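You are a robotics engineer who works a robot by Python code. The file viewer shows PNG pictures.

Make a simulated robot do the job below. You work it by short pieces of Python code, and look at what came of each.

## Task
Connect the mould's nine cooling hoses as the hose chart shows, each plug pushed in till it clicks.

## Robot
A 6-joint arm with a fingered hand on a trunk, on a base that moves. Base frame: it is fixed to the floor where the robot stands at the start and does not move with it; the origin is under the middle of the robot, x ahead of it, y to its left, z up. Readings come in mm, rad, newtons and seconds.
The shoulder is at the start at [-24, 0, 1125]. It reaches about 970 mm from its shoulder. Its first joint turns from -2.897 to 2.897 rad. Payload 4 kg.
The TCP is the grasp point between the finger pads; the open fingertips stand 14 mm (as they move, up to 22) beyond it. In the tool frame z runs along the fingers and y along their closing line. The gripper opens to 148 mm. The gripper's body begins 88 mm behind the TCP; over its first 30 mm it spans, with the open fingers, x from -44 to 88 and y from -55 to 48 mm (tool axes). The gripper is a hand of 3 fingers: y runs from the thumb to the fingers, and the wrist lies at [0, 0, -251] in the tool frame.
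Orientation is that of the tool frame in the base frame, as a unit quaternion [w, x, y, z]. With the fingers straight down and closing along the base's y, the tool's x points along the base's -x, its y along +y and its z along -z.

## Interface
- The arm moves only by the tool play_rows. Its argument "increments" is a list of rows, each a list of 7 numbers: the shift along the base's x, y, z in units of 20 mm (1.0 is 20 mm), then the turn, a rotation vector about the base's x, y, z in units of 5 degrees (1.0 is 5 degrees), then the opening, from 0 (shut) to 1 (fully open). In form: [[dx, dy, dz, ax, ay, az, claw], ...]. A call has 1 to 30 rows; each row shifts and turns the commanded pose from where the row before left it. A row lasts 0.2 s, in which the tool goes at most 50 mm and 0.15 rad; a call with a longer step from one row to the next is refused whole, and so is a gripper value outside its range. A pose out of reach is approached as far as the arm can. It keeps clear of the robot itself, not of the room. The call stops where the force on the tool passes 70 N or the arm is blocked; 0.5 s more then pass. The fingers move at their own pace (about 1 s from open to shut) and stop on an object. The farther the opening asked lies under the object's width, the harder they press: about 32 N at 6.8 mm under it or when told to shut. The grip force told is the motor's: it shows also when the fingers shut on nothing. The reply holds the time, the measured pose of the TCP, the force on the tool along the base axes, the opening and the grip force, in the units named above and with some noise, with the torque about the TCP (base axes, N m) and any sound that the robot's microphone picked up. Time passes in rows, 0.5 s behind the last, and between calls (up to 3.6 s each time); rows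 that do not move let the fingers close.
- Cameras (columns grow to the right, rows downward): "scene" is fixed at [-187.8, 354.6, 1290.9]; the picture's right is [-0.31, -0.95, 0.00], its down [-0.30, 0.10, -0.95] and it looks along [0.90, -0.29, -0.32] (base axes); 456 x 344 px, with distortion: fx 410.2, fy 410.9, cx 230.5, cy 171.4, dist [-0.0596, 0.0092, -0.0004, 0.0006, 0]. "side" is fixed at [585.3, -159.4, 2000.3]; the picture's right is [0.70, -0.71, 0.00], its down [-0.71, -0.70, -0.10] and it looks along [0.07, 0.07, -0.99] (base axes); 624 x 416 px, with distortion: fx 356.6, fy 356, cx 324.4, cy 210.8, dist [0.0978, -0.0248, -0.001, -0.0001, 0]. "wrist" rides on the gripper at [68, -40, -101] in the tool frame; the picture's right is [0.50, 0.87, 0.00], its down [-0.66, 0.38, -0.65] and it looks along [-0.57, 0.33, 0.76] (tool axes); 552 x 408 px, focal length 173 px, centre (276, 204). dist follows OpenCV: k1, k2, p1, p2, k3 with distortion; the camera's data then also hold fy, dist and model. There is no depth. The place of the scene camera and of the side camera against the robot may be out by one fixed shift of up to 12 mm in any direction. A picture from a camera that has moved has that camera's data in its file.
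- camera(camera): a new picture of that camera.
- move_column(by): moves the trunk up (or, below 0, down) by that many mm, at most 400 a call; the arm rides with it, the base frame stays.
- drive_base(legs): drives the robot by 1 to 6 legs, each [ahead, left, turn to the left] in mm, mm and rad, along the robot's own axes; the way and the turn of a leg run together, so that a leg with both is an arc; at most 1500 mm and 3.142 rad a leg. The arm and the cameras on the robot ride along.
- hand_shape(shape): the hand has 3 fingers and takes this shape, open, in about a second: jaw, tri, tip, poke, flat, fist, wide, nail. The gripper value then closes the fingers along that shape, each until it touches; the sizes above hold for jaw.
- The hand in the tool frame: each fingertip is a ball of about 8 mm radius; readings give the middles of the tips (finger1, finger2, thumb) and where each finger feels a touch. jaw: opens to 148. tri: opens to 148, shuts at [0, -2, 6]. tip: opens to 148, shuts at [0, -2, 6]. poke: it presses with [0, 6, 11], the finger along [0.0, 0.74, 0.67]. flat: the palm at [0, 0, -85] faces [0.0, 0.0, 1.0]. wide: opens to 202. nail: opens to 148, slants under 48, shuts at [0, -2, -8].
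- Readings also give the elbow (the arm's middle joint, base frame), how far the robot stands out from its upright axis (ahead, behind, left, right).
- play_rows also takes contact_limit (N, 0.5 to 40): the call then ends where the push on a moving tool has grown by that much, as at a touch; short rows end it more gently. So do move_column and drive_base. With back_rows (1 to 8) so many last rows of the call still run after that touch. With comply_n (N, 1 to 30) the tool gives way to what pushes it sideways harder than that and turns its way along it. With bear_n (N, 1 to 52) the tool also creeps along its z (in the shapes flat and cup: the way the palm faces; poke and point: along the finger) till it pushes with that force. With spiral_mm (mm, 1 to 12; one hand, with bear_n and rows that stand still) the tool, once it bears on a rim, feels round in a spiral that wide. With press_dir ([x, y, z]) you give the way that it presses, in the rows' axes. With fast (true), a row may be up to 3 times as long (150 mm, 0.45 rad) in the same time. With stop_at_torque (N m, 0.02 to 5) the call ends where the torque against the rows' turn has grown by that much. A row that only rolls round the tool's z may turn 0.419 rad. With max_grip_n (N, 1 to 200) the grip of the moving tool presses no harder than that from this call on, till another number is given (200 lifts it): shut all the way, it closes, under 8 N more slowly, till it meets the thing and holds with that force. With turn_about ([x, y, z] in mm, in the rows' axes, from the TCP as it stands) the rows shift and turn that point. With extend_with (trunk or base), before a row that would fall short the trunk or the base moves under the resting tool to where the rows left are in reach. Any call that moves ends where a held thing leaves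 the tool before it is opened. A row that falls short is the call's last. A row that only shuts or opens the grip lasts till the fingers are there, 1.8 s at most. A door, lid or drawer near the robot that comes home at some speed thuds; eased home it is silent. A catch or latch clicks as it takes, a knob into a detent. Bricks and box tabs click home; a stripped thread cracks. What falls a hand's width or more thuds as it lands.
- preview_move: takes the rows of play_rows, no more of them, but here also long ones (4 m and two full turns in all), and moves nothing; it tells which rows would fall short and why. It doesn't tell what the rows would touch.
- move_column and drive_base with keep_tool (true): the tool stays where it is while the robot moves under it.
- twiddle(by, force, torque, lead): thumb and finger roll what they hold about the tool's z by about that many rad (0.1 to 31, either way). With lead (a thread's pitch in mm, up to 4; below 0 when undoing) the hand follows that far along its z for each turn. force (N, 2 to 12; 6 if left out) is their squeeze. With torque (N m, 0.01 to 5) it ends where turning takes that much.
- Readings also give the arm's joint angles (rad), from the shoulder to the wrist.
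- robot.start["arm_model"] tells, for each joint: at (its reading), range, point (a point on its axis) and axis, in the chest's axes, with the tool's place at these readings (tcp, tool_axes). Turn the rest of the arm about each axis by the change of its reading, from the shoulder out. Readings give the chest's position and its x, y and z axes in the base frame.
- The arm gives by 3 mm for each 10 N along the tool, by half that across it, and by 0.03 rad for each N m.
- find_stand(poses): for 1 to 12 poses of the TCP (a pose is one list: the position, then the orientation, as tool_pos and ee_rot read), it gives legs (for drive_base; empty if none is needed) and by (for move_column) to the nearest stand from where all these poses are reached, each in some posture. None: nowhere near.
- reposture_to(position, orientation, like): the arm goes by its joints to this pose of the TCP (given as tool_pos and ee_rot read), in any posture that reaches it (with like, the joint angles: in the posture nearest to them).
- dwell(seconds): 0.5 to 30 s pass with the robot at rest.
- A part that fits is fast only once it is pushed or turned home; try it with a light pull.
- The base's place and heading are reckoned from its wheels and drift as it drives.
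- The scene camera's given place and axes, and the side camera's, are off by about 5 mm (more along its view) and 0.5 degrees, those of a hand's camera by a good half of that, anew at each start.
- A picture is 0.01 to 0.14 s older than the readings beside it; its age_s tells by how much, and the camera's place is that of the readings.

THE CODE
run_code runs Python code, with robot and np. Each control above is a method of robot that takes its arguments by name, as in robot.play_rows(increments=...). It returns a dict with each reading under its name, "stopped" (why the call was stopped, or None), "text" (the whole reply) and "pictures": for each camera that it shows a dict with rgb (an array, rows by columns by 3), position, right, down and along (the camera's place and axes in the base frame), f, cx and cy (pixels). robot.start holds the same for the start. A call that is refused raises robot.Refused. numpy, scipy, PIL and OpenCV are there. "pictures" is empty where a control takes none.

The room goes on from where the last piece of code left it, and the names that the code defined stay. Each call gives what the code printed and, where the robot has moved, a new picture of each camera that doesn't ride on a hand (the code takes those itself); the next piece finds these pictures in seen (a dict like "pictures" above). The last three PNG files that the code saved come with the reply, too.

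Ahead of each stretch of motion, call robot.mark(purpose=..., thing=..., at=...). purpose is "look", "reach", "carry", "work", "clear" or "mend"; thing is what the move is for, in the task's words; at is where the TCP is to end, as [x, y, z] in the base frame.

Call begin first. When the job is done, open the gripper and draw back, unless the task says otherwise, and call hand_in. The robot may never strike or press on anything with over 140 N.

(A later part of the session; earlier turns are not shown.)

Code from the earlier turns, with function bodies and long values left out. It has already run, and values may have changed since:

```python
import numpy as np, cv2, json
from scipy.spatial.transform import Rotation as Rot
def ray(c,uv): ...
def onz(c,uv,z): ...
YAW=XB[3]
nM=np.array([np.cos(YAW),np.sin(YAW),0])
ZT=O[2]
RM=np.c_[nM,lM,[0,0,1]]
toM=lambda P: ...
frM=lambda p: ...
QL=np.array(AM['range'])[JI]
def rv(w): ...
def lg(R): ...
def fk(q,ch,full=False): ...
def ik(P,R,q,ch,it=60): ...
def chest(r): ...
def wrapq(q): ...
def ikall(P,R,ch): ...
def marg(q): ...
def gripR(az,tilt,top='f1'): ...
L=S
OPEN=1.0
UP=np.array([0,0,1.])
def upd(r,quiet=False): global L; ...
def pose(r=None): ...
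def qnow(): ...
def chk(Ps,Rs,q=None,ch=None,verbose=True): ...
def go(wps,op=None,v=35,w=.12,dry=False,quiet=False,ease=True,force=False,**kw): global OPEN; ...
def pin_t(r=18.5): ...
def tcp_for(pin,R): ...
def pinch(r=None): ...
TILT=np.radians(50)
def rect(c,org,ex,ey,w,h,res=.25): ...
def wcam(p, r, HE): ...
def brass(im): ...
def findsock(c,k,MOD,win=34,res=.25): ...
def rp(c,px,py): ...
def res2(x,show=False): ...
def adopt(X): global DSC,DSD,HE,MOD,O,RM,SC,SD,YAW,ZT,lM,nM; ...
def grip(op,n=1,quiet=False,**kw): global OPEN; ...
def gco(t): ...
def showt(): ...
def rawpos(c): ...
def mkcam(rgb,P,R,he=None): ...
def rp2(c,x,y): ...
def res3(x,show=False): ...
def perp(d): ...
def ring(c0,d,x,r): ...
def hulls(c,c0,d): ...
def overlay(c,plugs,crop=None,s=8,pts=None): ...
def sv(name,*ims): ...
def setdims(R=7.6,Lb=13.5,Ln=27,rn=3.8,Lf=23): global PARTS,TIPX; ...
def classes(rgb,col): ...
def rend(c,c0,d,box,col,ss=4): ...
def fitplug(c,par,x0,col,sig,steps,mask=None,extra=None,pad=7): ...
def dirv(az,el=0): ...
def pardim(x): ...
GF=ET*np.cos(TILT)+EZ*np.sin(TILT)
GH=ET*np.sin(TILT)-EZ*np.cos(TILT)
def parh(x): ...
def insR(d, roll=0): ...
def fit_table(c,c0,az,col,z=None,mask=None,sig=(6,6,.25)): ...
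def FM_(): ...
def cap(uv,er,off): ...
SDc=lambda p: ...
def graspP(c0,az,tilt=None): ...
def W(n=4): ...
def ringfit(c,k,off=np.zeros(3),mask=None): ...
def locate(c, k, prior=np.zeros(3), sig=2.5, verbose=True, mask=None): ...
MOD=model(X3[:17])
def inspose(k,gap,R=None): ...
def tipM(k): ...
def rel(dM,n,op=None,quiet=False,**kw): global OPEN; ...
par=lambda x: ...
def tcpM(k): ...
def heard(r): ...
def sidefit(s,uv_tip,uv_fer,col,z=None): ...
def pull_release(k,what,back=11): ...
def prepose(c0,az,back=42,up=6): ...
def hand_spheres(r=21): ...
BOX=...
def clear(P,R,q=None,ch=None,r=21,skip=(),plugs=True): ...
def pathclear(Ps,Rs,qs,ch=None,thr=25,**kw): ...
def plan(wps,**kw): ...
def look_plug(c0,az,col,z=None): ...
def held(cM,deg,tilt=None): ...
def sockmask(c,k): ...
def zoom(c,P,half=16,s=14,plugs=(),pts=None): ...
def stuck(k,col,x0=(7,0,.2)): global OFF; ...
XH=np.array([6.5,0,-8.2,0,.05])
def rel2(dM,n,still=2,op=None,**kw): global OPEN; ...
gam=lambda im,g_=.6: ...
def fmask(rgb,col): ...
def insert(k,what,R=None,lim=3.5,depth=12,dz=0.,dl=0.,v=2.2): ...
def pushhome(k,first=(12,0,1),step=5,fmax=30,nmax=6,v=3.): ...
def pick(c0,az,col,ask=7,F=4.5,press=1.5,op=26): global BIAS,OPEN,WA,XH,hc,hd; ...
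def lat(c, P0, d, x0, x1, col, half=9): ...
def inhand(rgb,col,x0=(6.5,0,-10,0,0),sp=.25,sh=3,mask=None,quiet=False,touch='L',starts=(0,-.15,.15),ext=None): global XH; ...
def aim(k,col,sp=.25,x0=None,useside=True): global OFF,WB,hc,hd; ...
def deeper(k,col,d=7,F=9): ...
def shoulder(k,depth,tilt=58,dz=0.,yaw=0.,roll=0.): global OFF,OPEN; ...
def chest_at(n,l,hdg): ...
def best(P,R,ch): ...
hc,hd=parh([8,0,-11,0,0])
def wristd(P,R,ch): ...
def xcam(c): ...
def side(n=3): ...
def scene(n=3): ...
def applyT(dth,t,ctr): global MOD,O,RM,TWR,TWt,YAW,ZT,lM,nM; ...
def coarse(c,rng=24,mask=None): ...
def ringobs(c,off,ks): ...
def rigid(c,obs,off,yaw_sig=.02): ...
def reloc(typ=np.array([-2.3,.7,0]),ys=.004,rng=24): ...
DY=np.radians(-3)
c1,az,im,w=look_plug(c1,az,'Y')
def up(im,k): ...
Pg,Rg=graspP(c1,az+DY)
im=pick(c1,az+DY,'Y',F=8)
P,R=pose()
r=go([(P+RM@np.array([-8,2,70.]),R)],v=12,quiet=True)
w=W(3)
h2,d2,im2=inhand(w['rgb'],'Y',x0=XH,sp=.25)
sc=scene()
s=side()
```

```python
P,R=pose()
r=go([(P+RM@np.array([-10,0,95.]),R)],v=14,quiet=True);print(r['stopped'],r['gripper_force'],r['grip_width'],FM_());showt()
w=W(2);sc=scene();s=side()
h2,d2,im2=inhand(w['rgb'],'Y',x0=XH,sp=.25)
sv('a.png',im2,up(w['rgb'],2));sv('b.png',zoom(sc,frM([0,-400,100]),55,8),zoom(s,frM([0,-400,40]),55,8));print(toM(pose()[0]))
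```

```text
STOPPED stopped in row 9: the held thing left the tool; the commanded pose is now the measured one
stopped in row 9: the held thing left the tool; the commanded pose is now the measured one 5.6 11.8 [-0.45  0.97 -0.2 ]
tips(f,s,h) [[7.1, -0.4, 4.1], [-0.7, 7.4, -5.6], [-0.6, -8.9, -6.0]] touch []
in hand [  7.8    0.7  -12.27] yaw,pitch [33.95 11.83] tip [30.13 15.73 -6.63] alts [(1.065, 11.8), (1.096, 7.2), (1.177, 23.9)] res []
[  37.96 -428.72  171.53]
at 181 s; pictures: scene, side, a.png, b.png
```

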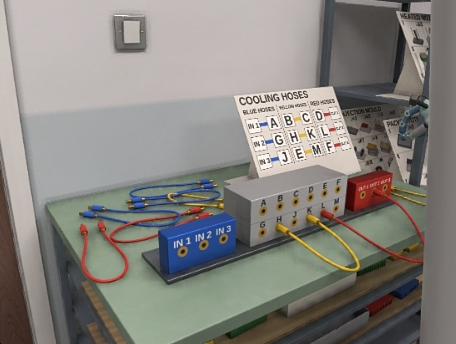

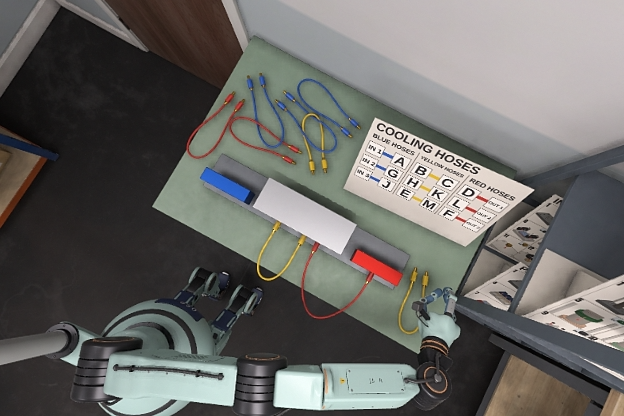

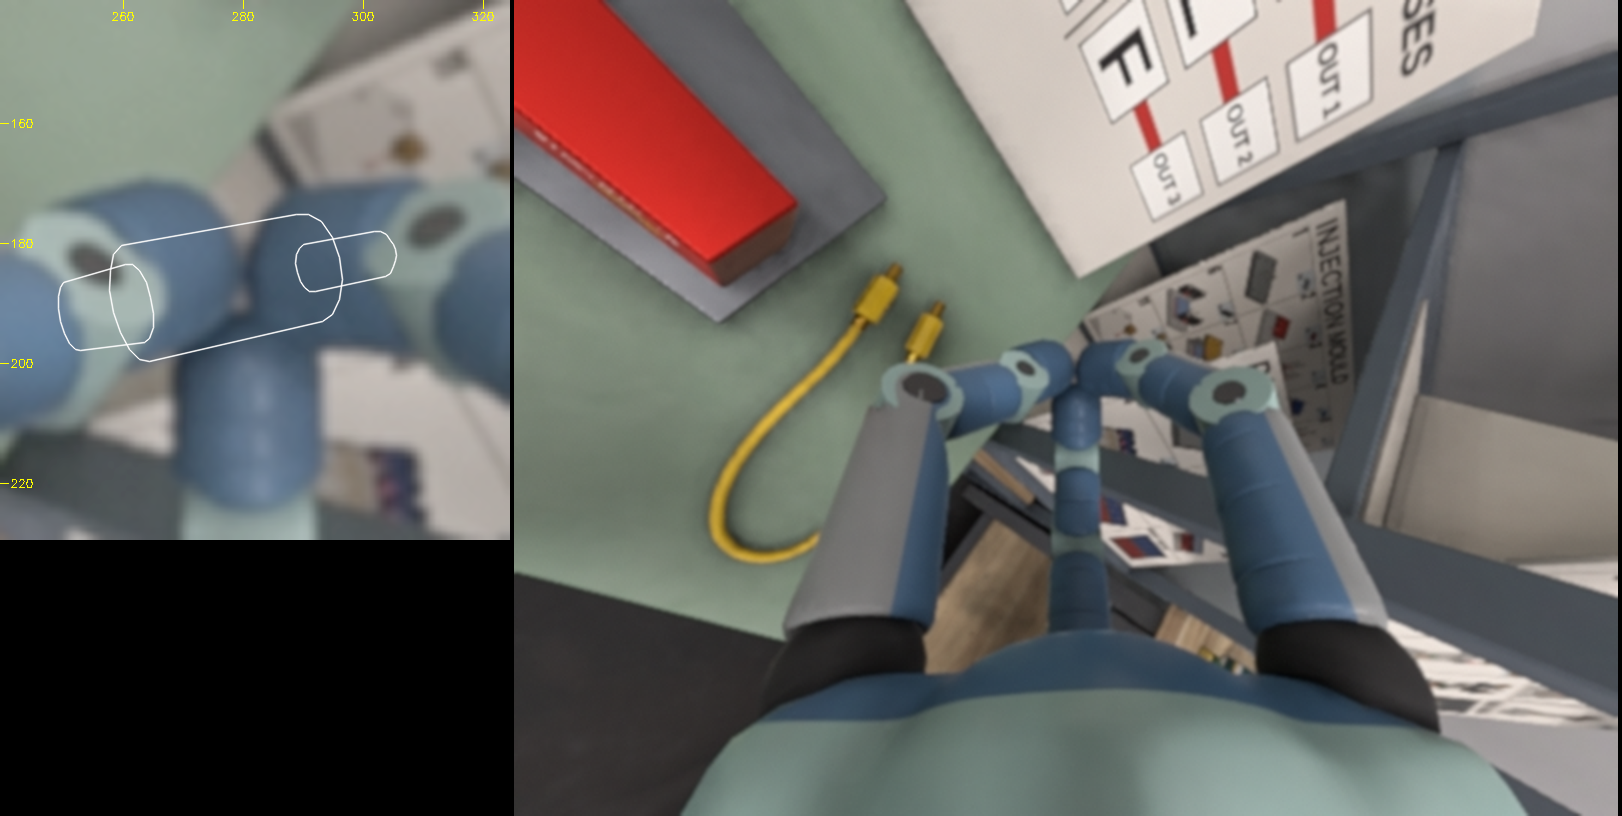

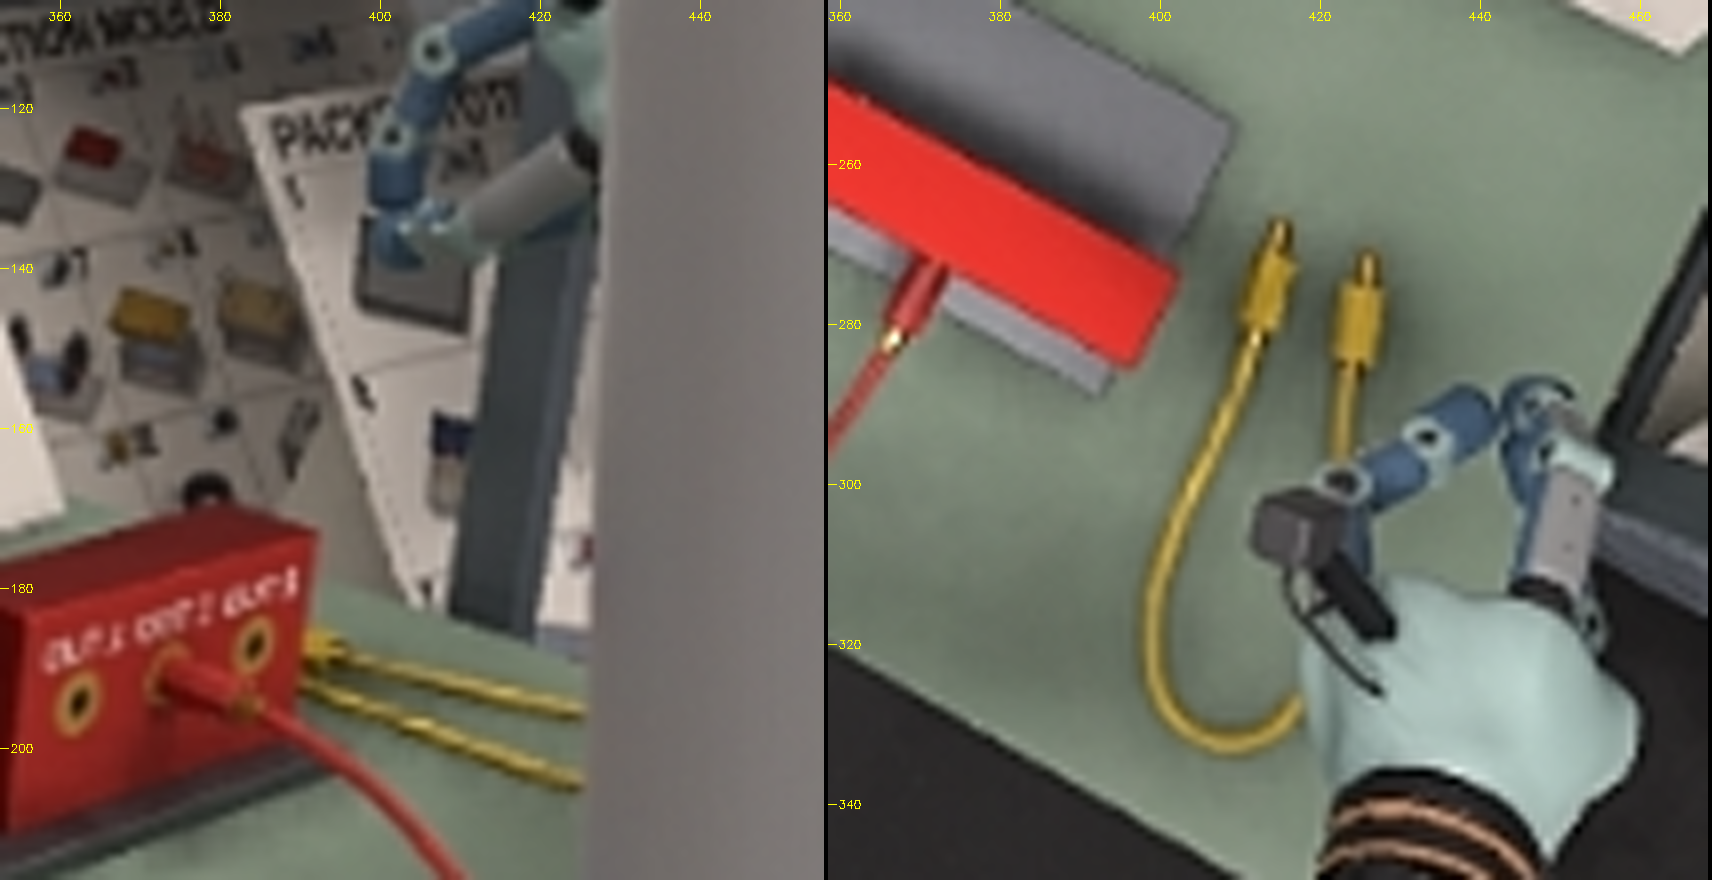

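```python
print(L['trunk travel left (down, up)'],L['stands out'],L['robot x, y, heading'],toM(chest(L)[0]))
print([ (j['range']) for j in robot.start['arm_model']['joints']] if isinstance(robot.start['arm_model'],dict) and 'joints' in robot.start['arm_model'] else robot.start['arm_model'])
print(qnow())
s=side(6)
cA,aA=sidefit(s,(415.3,266.5),(411.8,282),'Y');cB,aB=sidefit(s,(426.3,271),(423.7,286.5),'Y')
c2,a2,im,w=look_plug(cB,aB,'Y');c3,a3,im3,w=look_plug(cA,aA,'Y')
sv('a.png',im,im3,zoom(s,cB,20,14,plugs=[(cA,dirv(aA)),(cB,dirv(aB))]))
```

```text
[-275.0, 42.0] [460.0, 278.0, 350.0, 716.0] [69.8, 8.5, 0.358] [-502.59  200.99  267.83]
{'at': [0.44227, -0.16773, 0.0, 1.77413, 0.05742, 1.41511, -2.01882], 'range': [[-2.86234, 2.86234], [-1.46608, 2.05949], [0.0, 0.0], [0.03491, 2.56563], [-2.86234, 2.86234], [-2.00713, 2.00713], [-3.00197, 3.00197]], 'point': [[30.0, 0.0, -167.5], [30.0, 0.0, 0.0], [13.1, 8.0, 110.7], [7.4, 10.7, 375.5], [108.5, -37.2, 409.6], [320.8, -137.7, 401.2], [330.0, -137.7, 331.8]], 'axis': [[0.0, 0.0, -1.0], [0.4281, 0.9037, 0.0], [0.0, 0.0, 0.0], [0.4281, 0.9037, 0.0], [0.9032, -0.4278, -0.0356], [0.4292, 0.9014, 0.0573], [0.1325, -0.0001, -0.9912]], 'slides': [False, False, False, False, False, False, False], 'tcp': [354.0, -137.7, 152.7], 'tool_axes': [[-0.9912, -0.0001, -0.1325], [-0.0001, 1.0, -0.0001], [0.1325, -0.0001, -0.9912]]}
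[ 1.19  1.11  0.65 -2.12 -1.07  2.72]
side fit M [  52.81 -379.25    7.6 ] dir 12.7 err 0.10
side fit M [  58.68 -415.74    7.6 ] dir 16.7 err 0.11
wrist fit M [  56.17 -414.06    7.6 ] dir 15.4 moved [-2.5  1.7  0. ] err 0.036 dP [-0.08 -1.21  2.12]
wrist fit M [  49.92 -378.38    7.6 ] dir 12.7 moved [-2.9  0.9  0. ] err 0.032 dP [-0.08 -1.21  2.12]
at 181 s; pictures: a.png
```

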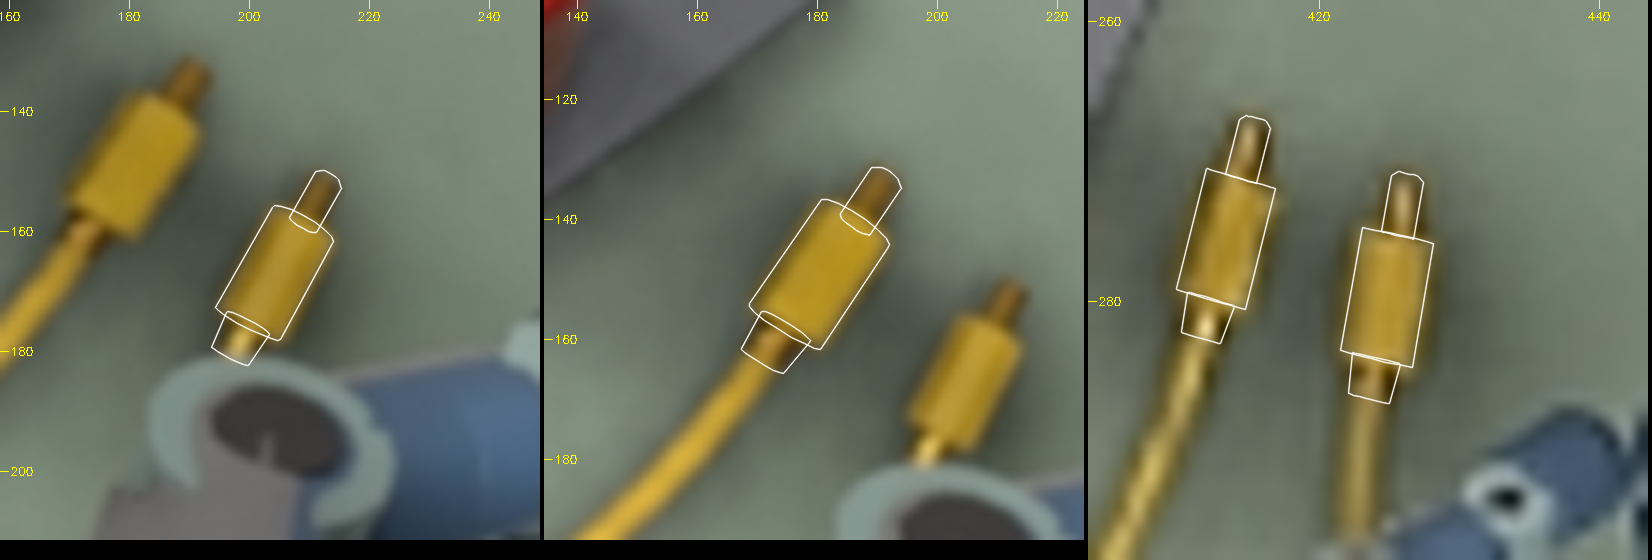

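```python
def vertR(az,sgn=-1,pitch=0.):
    # upright hand, plug along tool x (nose toward sgn*x)
    d=dirv(az);z=-UP;x=sgn*d;R=np.c_[x,np.cross(z,x),z]
    return rv(np.cross(d,UP)*pitch)@R
def vertP(c0,az,sgn=-1,a=6.,fx=0.):
    R=vertR(az,sgn);return np.array(c0)-R@np.array([sgn*fx,-a,6.]),R
np.set_printoptions(precision=2,suppress=True,linewidth=200)
def show(nm,P,R,ch):
    print(nm,'d %.0f'%wristd(P,R,ch),[(q.round(2).tolist(),round(marg(q),2)) for q in ikall(P,R,ch)])
ch=chest(L);hc0=GF*6.5+GH*-11;hc=hc0.copy();hd=GF.copy()
for k in['M','E','D','F','OUT1','OUT3']:
    R=gripR(YAW,TILT);show(k,MOD[k]-15*nM-R@(hc+TIPX*hd),R,ch)
for st in[(-452,30,4),(-400,80,4),(-380,100,4)]:
    ch2=chest_at(*st);print(st,toM(ch2[0]))
    for sg in(-1,1):show('Yc2 %d'%sg,*vertP(c2,a2,sg),ch2)
for sg in(-1,1):show('down %d'%sg,*vertP(frM([-58,-195,8]),YAW,sg),ch)
print(QL)
```

```text
M d 397 [([1.0, 0.61, 2.19, 1.99, 0.84, -1.72], np.float64(0.37)), ([1.0, 0.61, 2.19, -1.15, -0.84, 1.42], np.float64(0.37))]
E d 357 [([0.94, 0.43, 2.32, 2.0, 0.79, -1.66], np.float64(0.24)), ([0.94, 0.43, 2.32, -1.14, -0.79, 1.48], np.float64(0.24))]
D d 324 [([0.85, 0.38, 2.43, 2.15, 0.79, -1.75], np.float64(0.14)), ([0.85, 0.38, 2.43, -0.99, -0.79, 1.39], np.float64(0.14))]
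F d 393 [([1.01, 0.48, 2.21, 1.87, 0.8, -1.57], np.float64(0.36)), ([1.01, 0.48, 2.21, -1.27, -0.8, 1.57], np.float64(0.36))]
OUT1 d 477 [([1.13, 0.7, 1.92, 1.69, 0.83, -1.45], np.float64(0.65)), ([1.13, 0.7, 1.92, -1.45, -0.83, 1.69], np.float64(0.65))]
OUT3 d 557 [([1.21, 0.84, 1.6, 1.47, 0.88, -1.22], np.float64(0.97)), ([1.21, 0.84, 1.6, -1.67, -0.88, 1.93], np.float64(0.97))]
(-452, 30, 4) [-504.31   28.25  269.23]
Yc2 -1 d 687 [([0.77, 1.07, 0.85, 0.1, 1.13, -2.58], np.float64(0.43)), ([0.77, 1.07, 0.85, -3.04, -1.13, 0.57], np.float64(-0.18))]
Yc2 1 d 697 [([0.78, 1.11, 0.76, 0.1, 1.18, 0.56], np.float64(0.72)), ([0.78, 1.11, 0.76, -3.04, -1.18, -2.58], np.float64(-0.18))]
(-400, 80, 4) [-452.31   78.25  269.23]
Yc2 -1 d 683 [([0.87, 1.06, 0.89, 0.11, 1.11, -2.69], np.float64(0.31)), ([0.87, 1.06, 0.89, -3.03, -1.11, 0.45], np.float64(-0.17))]
Yc2 1 d 694 [([0.88, 1.11, 0.79, 0.11, 1.16, 0.45], np.float64(0.76)), ([0.88, 1.11, 0.8, -3.03, -1.16, -2.69], np.float64(-0.17))]
(-380, 100, 4) [-432.31   98.25  269.23]
Yc2 -1 d 684 [([0.91, 1.07, 0.88, 0.12, 1.11, -2.73], np.float64(0.27)), ([0.91, 1.07, 0.88, -3.02, -1.11, 0.41], np.float64(-0.16))]
Yc2 1 d 695 [([0.92, 1.12, 0.78, 0.11, 1.16, 0.41], np.float64(0.75)), ([0.92, 1.12, 0.78, -3.03, -1.16, -2.73], np.float64(-0.16))]
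down -1 d 571 [([0.84, 0.75, 1.54, 0.14, 0.77, -2.43], np.float64(0.57)), ([0.84, 0.75, 1.54, -3.0, -0.77, 0.71], np.float64(-0.14))]
down 1 d 579 [([0.85, 0.77, 1.5, 0.14, 0.79, 0.7], np.float64(1.07)), ([0.85, 0.77, 1.5, -3.0, -0.79, -2.44], np.float64(-0.14))]
[[-2.86  2.86]
 [-1.47  2.06]
 [ 0.03  2.57]
 [-2.86  2.86]
 [-2.01  2.01]
 [-3.    3.  ]]
at 181 s; pictures: none, as the robot has not moved
```

```python
s=side(4);sc=scene();w=W()
# post: scene picture edges at (408.5,175) and (419.5,175); side picture along the post
def planray(c,uv):
    v=ray(c,uv)@RM;return toM(c['position'])[:2],v[:2]/np.linalg.norm(v[:2])
def inter(a,b):
    t=np.linalg.solve(np.c_[a[1],-b[1]],b[0]-a[0]);return a[0]+t[0]*a[1]
for u in(409,419):
    for uv in[(560,328),(560,350)]:
        print(u,uv,inter(planray(sc,(u,175)),planray(s,uv)))
for uv in[(500,380),(500,345),(620,400),(465,410)]:print(uv,toM(onz(s,uv,ZT)),toM(onz(s,uv,ZT-300)))
sv('a.png',up(s['rgb'][230:416,380:624],5),up(sc['rgb'][0:200,300:456],4))
```

```text
409 (560, 328) [  75.78 -540.83]
409 (560, 350) [  31.89 -466.39]
419 (560, 328) [  91.37 -627.73]
419 (560, 350) [  38.35 -533.2 ]
(500, 380) [ -94.58 -737.3    -0.  ] [-118.44 -905.64 -300.  ]
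(500, 345) [  -4.49 -696.68   -0.  ] [  -4.67 -854.35 -300.  ]
(620, 400) [   25.6  -1046.41    -0.  ] [   33.33 -1296.01  -300.  ]
(465, 410) [-220.31 -684.35   -0.  ] [-277.21 -838.78 -300.  ]
at 181 s; pictures: a.png
```

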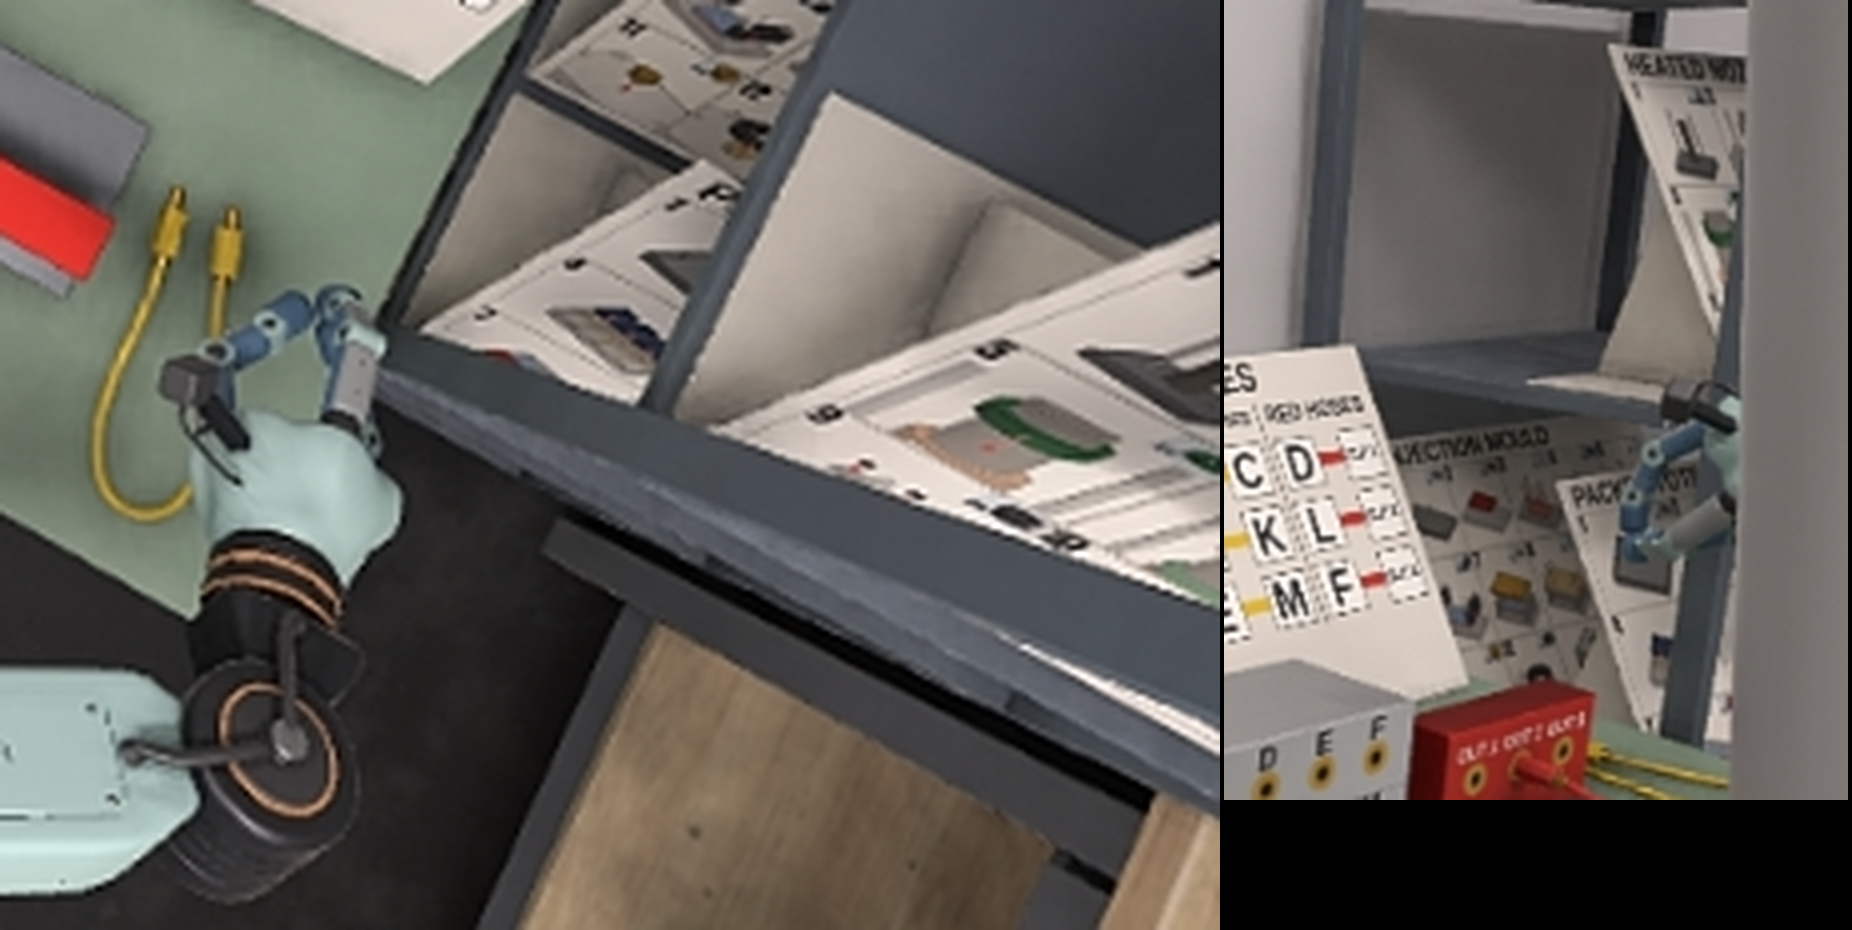

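```python
BOX['shelf']=([25,-1200,-860],[520,-525,1200]);BOX['bench']=([-1000,-1500,-860],[10,-640,100])
def jpath(q0,q1,ch,n=30,r=21,thr=60):
    qs=np.array([q0+(q1-q0)*t for t in np.linspace(0,1,n)]);PR=[fk(q,ch)[:2] for q in qs]
    Ps=np.array([p for p,_ in PR]);Rs=[r_ for _,r_ in PR]
    a,b=Ps[0],Ps[-1];u=(b-a)/np.linalg.norm(b-a);t=np.clip((Ps-a)@u,0,np.linalg.norm(b-a));dev=np.linalg.norm(Ps-a-np.outer(t,u),axis=1).max()
    print('dev %.0f sink %.0f'%(dev,min(a[2],b[2])-Ps[:,2].min()),end=' ');return pathclear(Ps,Rs,qs,ch,thr=thr,r=r)
ch=chest(L);q0=qnow()
for tm in[(-20,-260,150),(-40,-240,150),(-60,-240,150),(-80,-200,150)]:
    R=vertR(a2,-1);P=frM(tm);q1=[q for q in ikall(P,R,ch) if q[4]>0][0];print(tm,q1,end=' ');jpath(q0,q1,ch)
print('after retract')
for t0 in[(-10,-300,175),(0,-330,175)]:
    qq,e=ik(frM(t0),gripR(YAW,TILT),q0,ch)
    for tm in[(-10,-260,140),]:
        R=vertR(a2,-1);P=frM(tm);q1=[q for q in ikall(P,R,ch) if q[4]>0][0];print(t0,tm,q1,end=' ');jpath(qq,q1,ch)
def quat(R): 
    q=Rot.from_matrix(R).as_quat();return [float(q[3]),float(q[0]),float(q[1]),float(q[2])]
print(L['joint angles'])
```

```text
(-20, -260, 150) [ 0.9   0.78  1.04  0.11  1.24 -2.69] dev 183 sink 1 clear {'red': (51.7, 'sph10', 'row28'), 'shelf': (-11.7, 'sph17', 'row9')}
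(-40, -240, 150) [ 0.9   0.69  1.22  0.11  1.16 -2.71] dev 171 sink 1 clear {'red': (55.9, 'sph10', 'row28'), 'shelf': (-11.0, 'sph16', 'row8')}
(-60, -240, 150) [ 0.92  0.65  1.29  0.12  1.12 -2.74] dev 169 sink 0 clear {'shelf': (-11.0, 'sph16', 'row8')}
(-80, -200, 150) [ 0.9   0.53  1.5   0.12  1.03 -2.73] dev 153 sink 0 clear {'shelf': (-10.0, 'sph13', 'row9')}
after retract
(-10, -300, 175) (-10, -260, 140) [ 0.88  0.81  1.01  0.11  1.24 -2.68] dev 194 sink 1 clear {'red': (41.3, 'sph10', 'row28'), 'shelf': (30.3, 'sph10', 'row12')}
(0, -330, 175) (-10, -260, 140) [ 0.88  0.81  1.01  0.11  1.24 -2.68] dev 185 sink 1 clear {'red': (41.3, 'sph10', 'row28'), 'shelf': (9.4, 'sph10', 'row12')}
[1.19, 1.112, 0.0, 0.649, -2.115, -1.075, 2.716]
at 181 s; pictures: none, as the robot has not moved
```

```python
ch=chest(L);q0=qnow();P0,R0=pose()
Pg,Rg=vertP(c2,a2,-1)
t0=frM([-35,-265,180]);Rt=gripR(YAW+np.radians(8),TILT);qq,e=ik(t0,Rt,q0,ch)
P1=frM([25,-235,140]);q1=[q for q in ikall(P1,Rg,ch) if q[4]>0][0];jpath(qq,q1,ch);plan([(t0,Rt)])
P1=frM([10,-235,145]);q1=[q for q in ikall(P1,Rg,ch) if q[4]>0][0];jpath(qq,q1,ch);print(q1)
show('pick',Pg,Rg,chest_at(-452,25,4))
```

```text
dev 221 sink 1 clear {'red': (41.6, 'sph10', 'row28'), 'shelf': (31.6, 'sph10', 'row14')}
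rows 7 ikerr 0.0002 margin 0.29 maxstep 0.19 minJ6 1.01 qend [ 1.2   0.62  1.59 -1.9  -1.01  2.15]
clear {}
dev 216 sink 1 clear {'red': (46.3, 'sph10', 'row28'), 'shelf': (38.5, 'sph10', 'row13')}
[ 0.84  0.79  1.02  0.1   1.24 -2.63]
pick d 684 [([0.76, 1.05, 0.88, 0.1, 1.11, -2.57], np.float64(0.43)), ([0.76, 1.05, 0.88, -3.04, -1.11, 0.57], np.float64(-0.18))]
at 181 s; pictures: none, as the robot has not moved
```

```python
t0=frM([-40,-300,178]);Rt=gripR(YAW+np.radians(-8),np.radians(45));qq,e=ik(t0,Rt,q0,ch)
P1=frM([-10,-232,140]);q1=[q for q in ikall(P1,Rg,ch) if q[4]>0][0];b=jpath(qq,q1,ch);plan([(t0,Rt)])
def q7(q): return [float(x) for x in np.r_[q[:2],0,q[2:]]]
if b['shelf'][0]>25:
    robot.mark(purpose='mend',thing='yellow hose E-M, plug (new grip from above)',at=list(map(float,Pg)))
    r=go([(t0,Rt)],op=36/148,v=35,quiet=True)
    try:
        r=upd(robot.reposture_to(position=list(map(float,P1)),orientation=quat(Rg),like=q7(q1)),True);print(r['text'][:600])
    except robot.Refused as e:print('refused',e)
print(qnow(),toM(pose()[0]))
```

```text
dev 167 sink 0 clear {'red': (41.9, 'sph10', 'row28')}
rows 6 ikerr 0.0002 margin 0.29 maxstep 0.23 minJ6 0.78 qend [ 1.17  0.58  1.62 -1.91 -0.78  2.37]
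clear {}
time: 187.8
tool_pos: [617.4, -284.0, 1000.8]
ee_rot: [-0.001, -0.274, 0.962, -0.001]
wrist_force: [-1.1, 0.7, 0.5]
moment: [-0.01, 0.04, 0.0]
grip_width: 34.9
gripper_force: 0.1
shape: jaw
fingertips: [[22.6, 13.9, 5.7], [-22.0, 12.7, 5.5], [-0.2, -25.8, 5.9]]
joint angles: [0.85, 0.742, 0.0, 1.136, 0.105, 1.178, -2.651]
elbow: [328.7, -119.6, 1351.6]
trunk travel left (down, up): [-275.0, 42.0]
robot x, y, heading: [69.7, 8.5, 0.358]
stands out: [461.0, 278.0, 350.0, 542.0]
chest position: [23.0, -7.8, 1128.5]
chest axes: [[0.9276, 0.3495, -0.1323], [-0.3526, 0.9358, 0.0001], [0.1239, 0.0466
[ 0.85  0.74  1.14  0.1   1.18 -2.65] [ -10.41 -231.85  140.13]
at 188 s; pictures: scene, side
```

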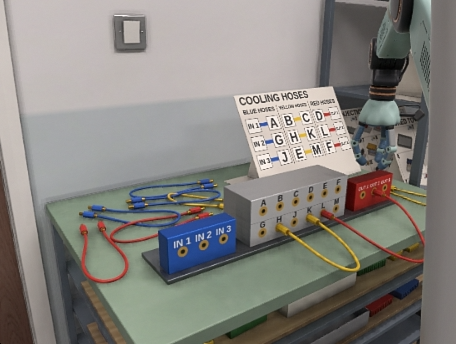

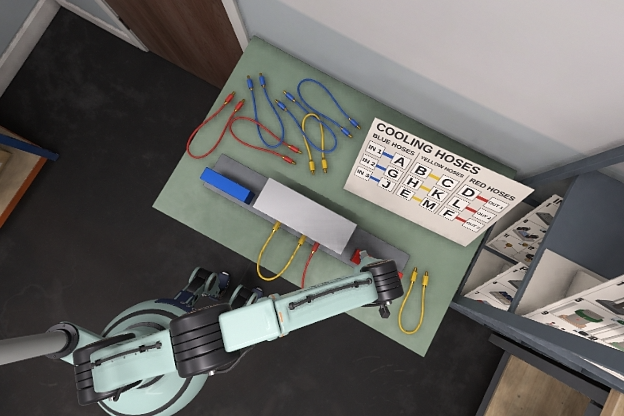

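```python
def baseM():
    x,y,h=L['robot x, y, heading'];return np.r_[toM(np.array([x,y,ZT]))[:2],np.degrees(wrapq(h-YAW))]
def leg_to(n,l,hdg):
    x,y,h=L['robot x, y, heading'];t=frM([n,l,0])[:2]-[x,y];c,s_=np.cos(h),np.sin(h)
    return [float(c*t[0]+s_*t[1]),float(-s_*t[0]+c*t[1]),float(wrapq(YAW+np.radians(hdg)-h))]
b=baseM();print(b);lg_=leg_to(b[0],28,b[2]);print(lg_)
r=upd(robot.drive_base(legs=[lg_]),True);print(r['stopped'],baseM(),toM(pose()[0]))
Pg,Rg=vertP(c2,a2,-1)
b=plan([(Pg+45*UP,Rg)],thr=40)
if min(v[0] for v in b.values())>8:
    r=go([(Pg+45*UP,Rg)],v=25,quiet=True)
    c2n,a2n,im,w=look_plug(c2,a2,'Y');c3n,a3n,im3,w=look_plug(c3,a3,'Y')
    sv('a.png',im,up(w['rgb'],2))
```

```text
[-453.19  203.44    4.11]
[-12.560273973924723, -174.98874744883673, 0.0]
None [-449.17   28.38    4.22] [  -9.01 -406.97  140.33]
rows 5 ikerr 0.0000 margin 0.35 maxstep 0.08 minJ6 1.17 qend [ 0.78  1.    0.86  0.1   1.19 -2.58]
clear {}
wrist fit M [  55.55 -416.52    7.6 ] dir 17.9 moved [-0.6 -2.5  0. ] err 0.036 dP [ 0.4  -0.48 -0.03]
wrist fit M [  50.77 -379.47    7.6 ] dir 10.0 moved [ 0.8 -1.1  0. ] err 0.051 dP [ 0.4  -0.48 -0.03]
at 192 s; pictures: scene, side, a.png
```

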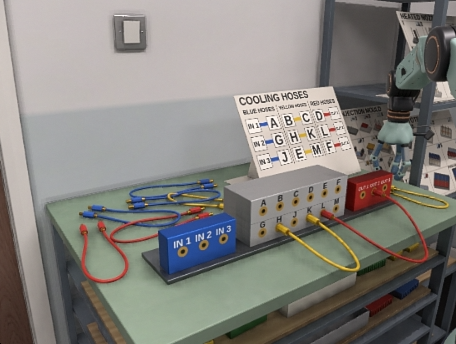

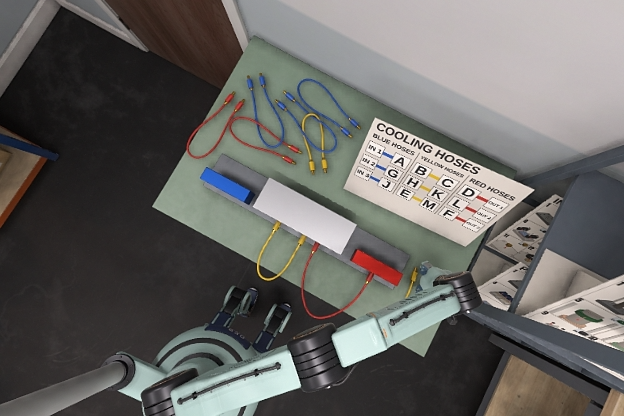

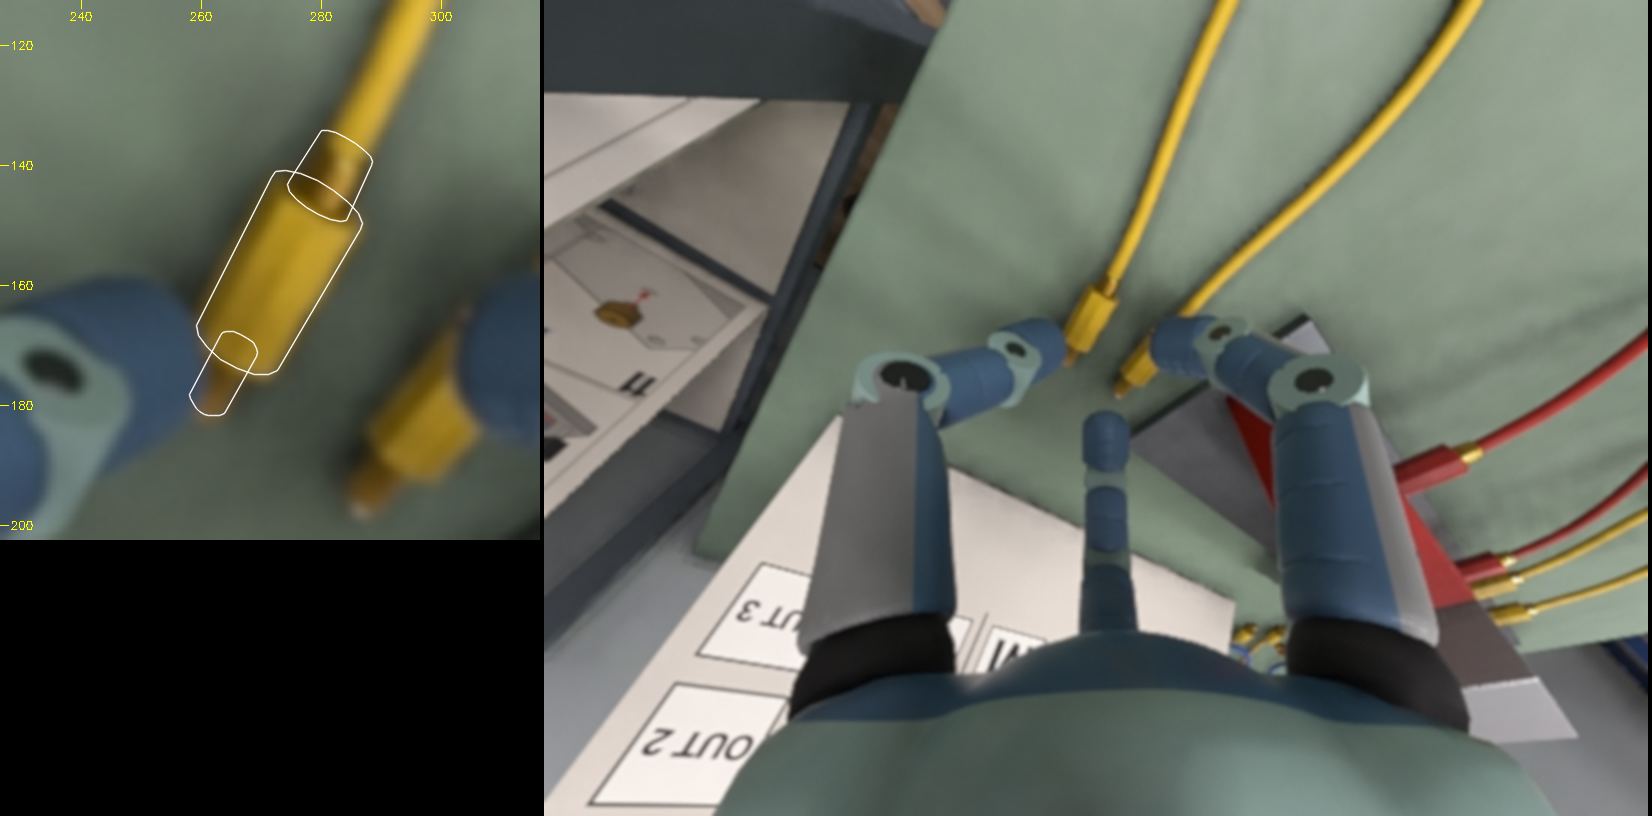

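```python
def vpick(c0,az,col,sgn=-1,a=6.5,F=20):
    global OPEN,hc,hd
    Pg,Rg=vertP(c0,az,sgn,a)
    go([(Pg+9*UP,Rg)],v=14,quiet=True)
    r=go([(Pg-7*UP,Rg)],v=4,ease=False,contact_limit=4,quiet=True)
    print('down',((pose()[0]-Pg)@RM).round(1),FM_().round(1),L['fingertips'],L.get('touch'))
    OPEN=0;r=upd(robot.play_rows(increments=[[0,0,0,0,0,0,0]]*4,max_grip_n=F),True)
    print('grip',r['gripper_force'],r['grip_width'],FM_().round(1),L['fingertips'],L.get('touch'))
    return vhand(col,sgn,[0,-a,6,0,0])
def vhand(col,sgn,x0):
    global hc,hd,XV
    w=W(3);c=mkcam(w['rgb'],np.zeros(3),np.eye(3))
    par=lambda x:(np.array(x[:3]),np.array([sgn*np.cos(x[3])*np.cos(x[4]),np.sin(x[3])*np.cos(x[4]),-np.sin(x[4])]))
    x,e=fitplug(c,par,x0,col,[5,4,1.5,.2,.1],[.3,.3,.3,.015,.015],fmask(w['rgb'],col));XV=x;hc,hd=par(x)
    print('in hand',x[:3],np.degrees(x[3:]),'e %.3f'%e);return gam(overlay(c,[(hc,hd)],(235,140,325,230),6),.75),w
robot.mark(purpose='reach',thing='yellow hose E-M, plug',at=list(map(float,vertP(c2n,a2n)[0])))
im,w=vpick(c2n,np.mean([a2n,a2,aB]),'Y')
sv('a.png',im,up(w['rgb'],2))
```

```text
STOPPED stopped in row 5: the force on the tool changed by as much as was asked; the commanded pose now lies on the row's line, as far along as the tool got
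down [-0.2  0.8  0.8] [-0.9  0.4  1.1] [[22.6, 13.9, 5.7], [-22.0, 12.7, 5.5], [-0.2, -25.8, 5.9]] [[22.1, 11.1, 14.6], None, None]
grip 14.0 18.6 [-0.   0.2  0.5] [[10.1, 8.6, 3.8], [-6.5, 6.8, 1.7], [0.2, -17.8, 5.6]] [[6.9, 4.6, 4.2], [-4.0, 2.3, 4.3], [-1.2, -12.2, 5.9]]
in hand [-3.62 -7.73  3.87] [-9.52 -3.96] e 0.015
at 196 s; pictures: scene, side, a.png
```

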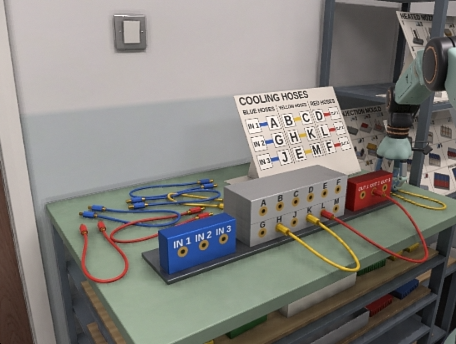

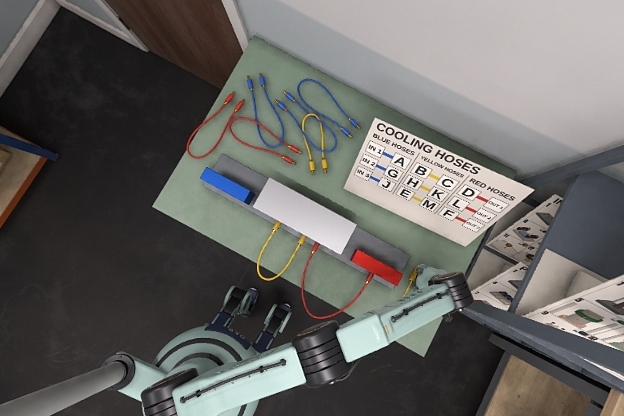

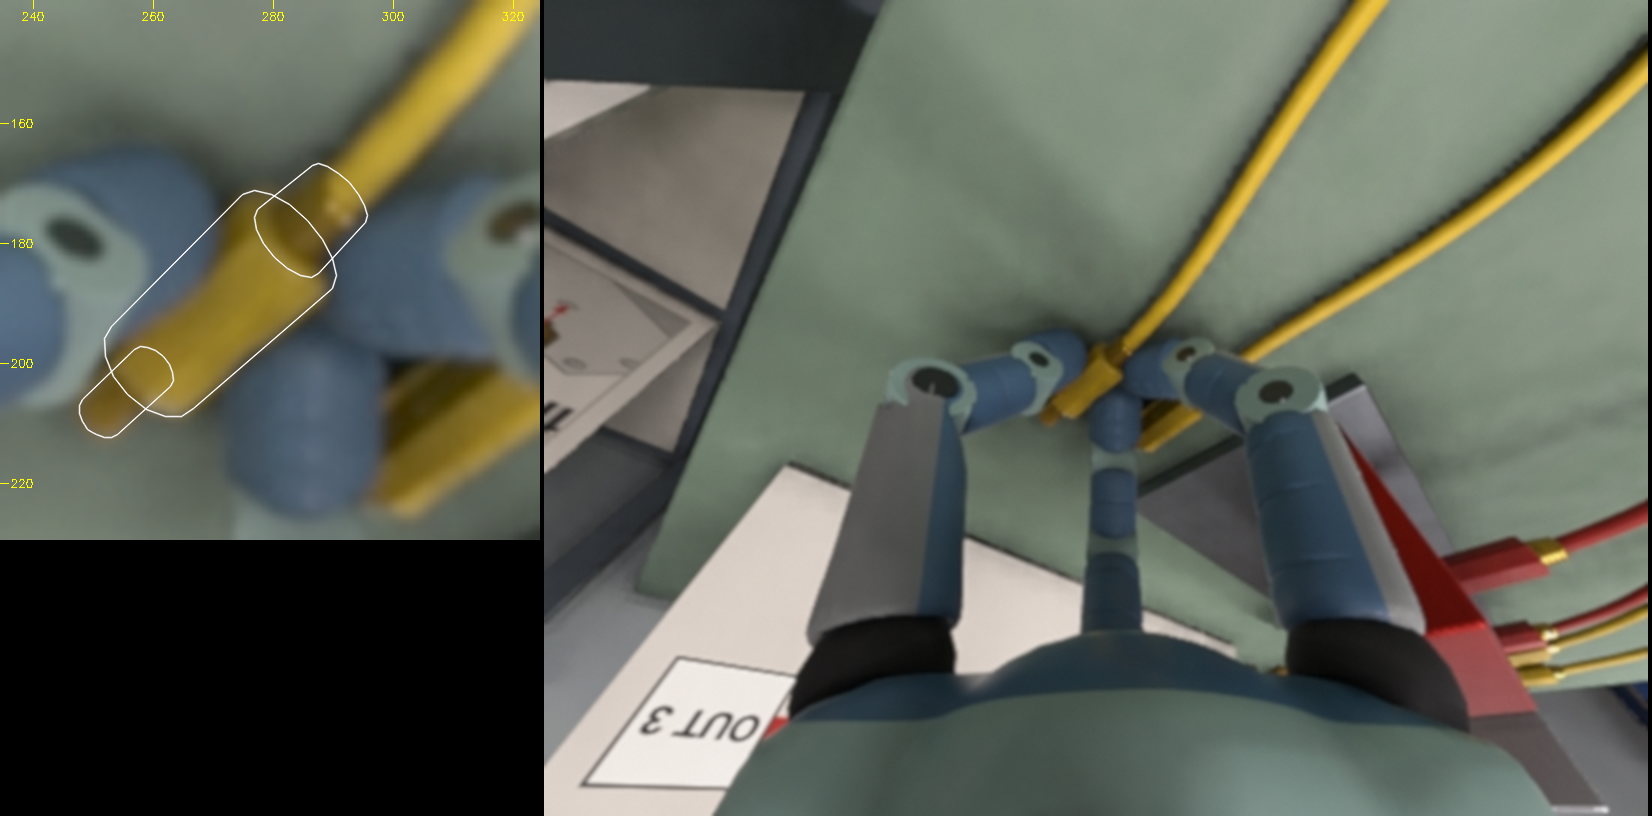

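```python
P,R=pose()
robot.mark(purpose='carry',thing='yellow hose E-M',at=list(map(float,frM([-58,-195,14]))))
wp=[(P+RM@np.array([-5,0,80.]),R),(P+RM@np.array([-30,5,190.]),R)];plan(wp)
r=go(wp,v=20,quiet=True);print(r['stopped'],r['gripper_force'],r['grip_width'],FM_(),L['fingertips'],L.get('touch'))
sc=scene();s=side(2);im,w=vhand('Y',-1,XV)
sv('a.png',im,up(w['rgb'],2));sv('b.png',up(sc['rgb'][60:260,300:456],5),zoom(s,frM([0,-400,40]),60,8));print(toM(pose()[0]))
```

```text
rows 8 ikerr 0.0000 margin 0.37 maxstep 0.05 minJ6 1.11 qend [ 0.83  0.78  0.87  0.1   1.4  -2.63]
clear {'table': (4.2, 'sph1', 'row0')}
None 14.4 17.9 [ 0.53 -0.68  0.  ] [[10.1, 8.6, 3.8], [-5.1, 7.1, 2.3], [0.2, -17.8, 5.6]] [[5.7, 5.4, 5.4], [-4.3, 1.7, 3.8], [-0.8, -13.5, 6.0]]
in hand [-4.9  -6.72  6.89] [-11.22  -4.59] e 0.013
[  23.84 -405.49  203.83]
at 199 s; pictures: scene, side, a.png, b.png
```

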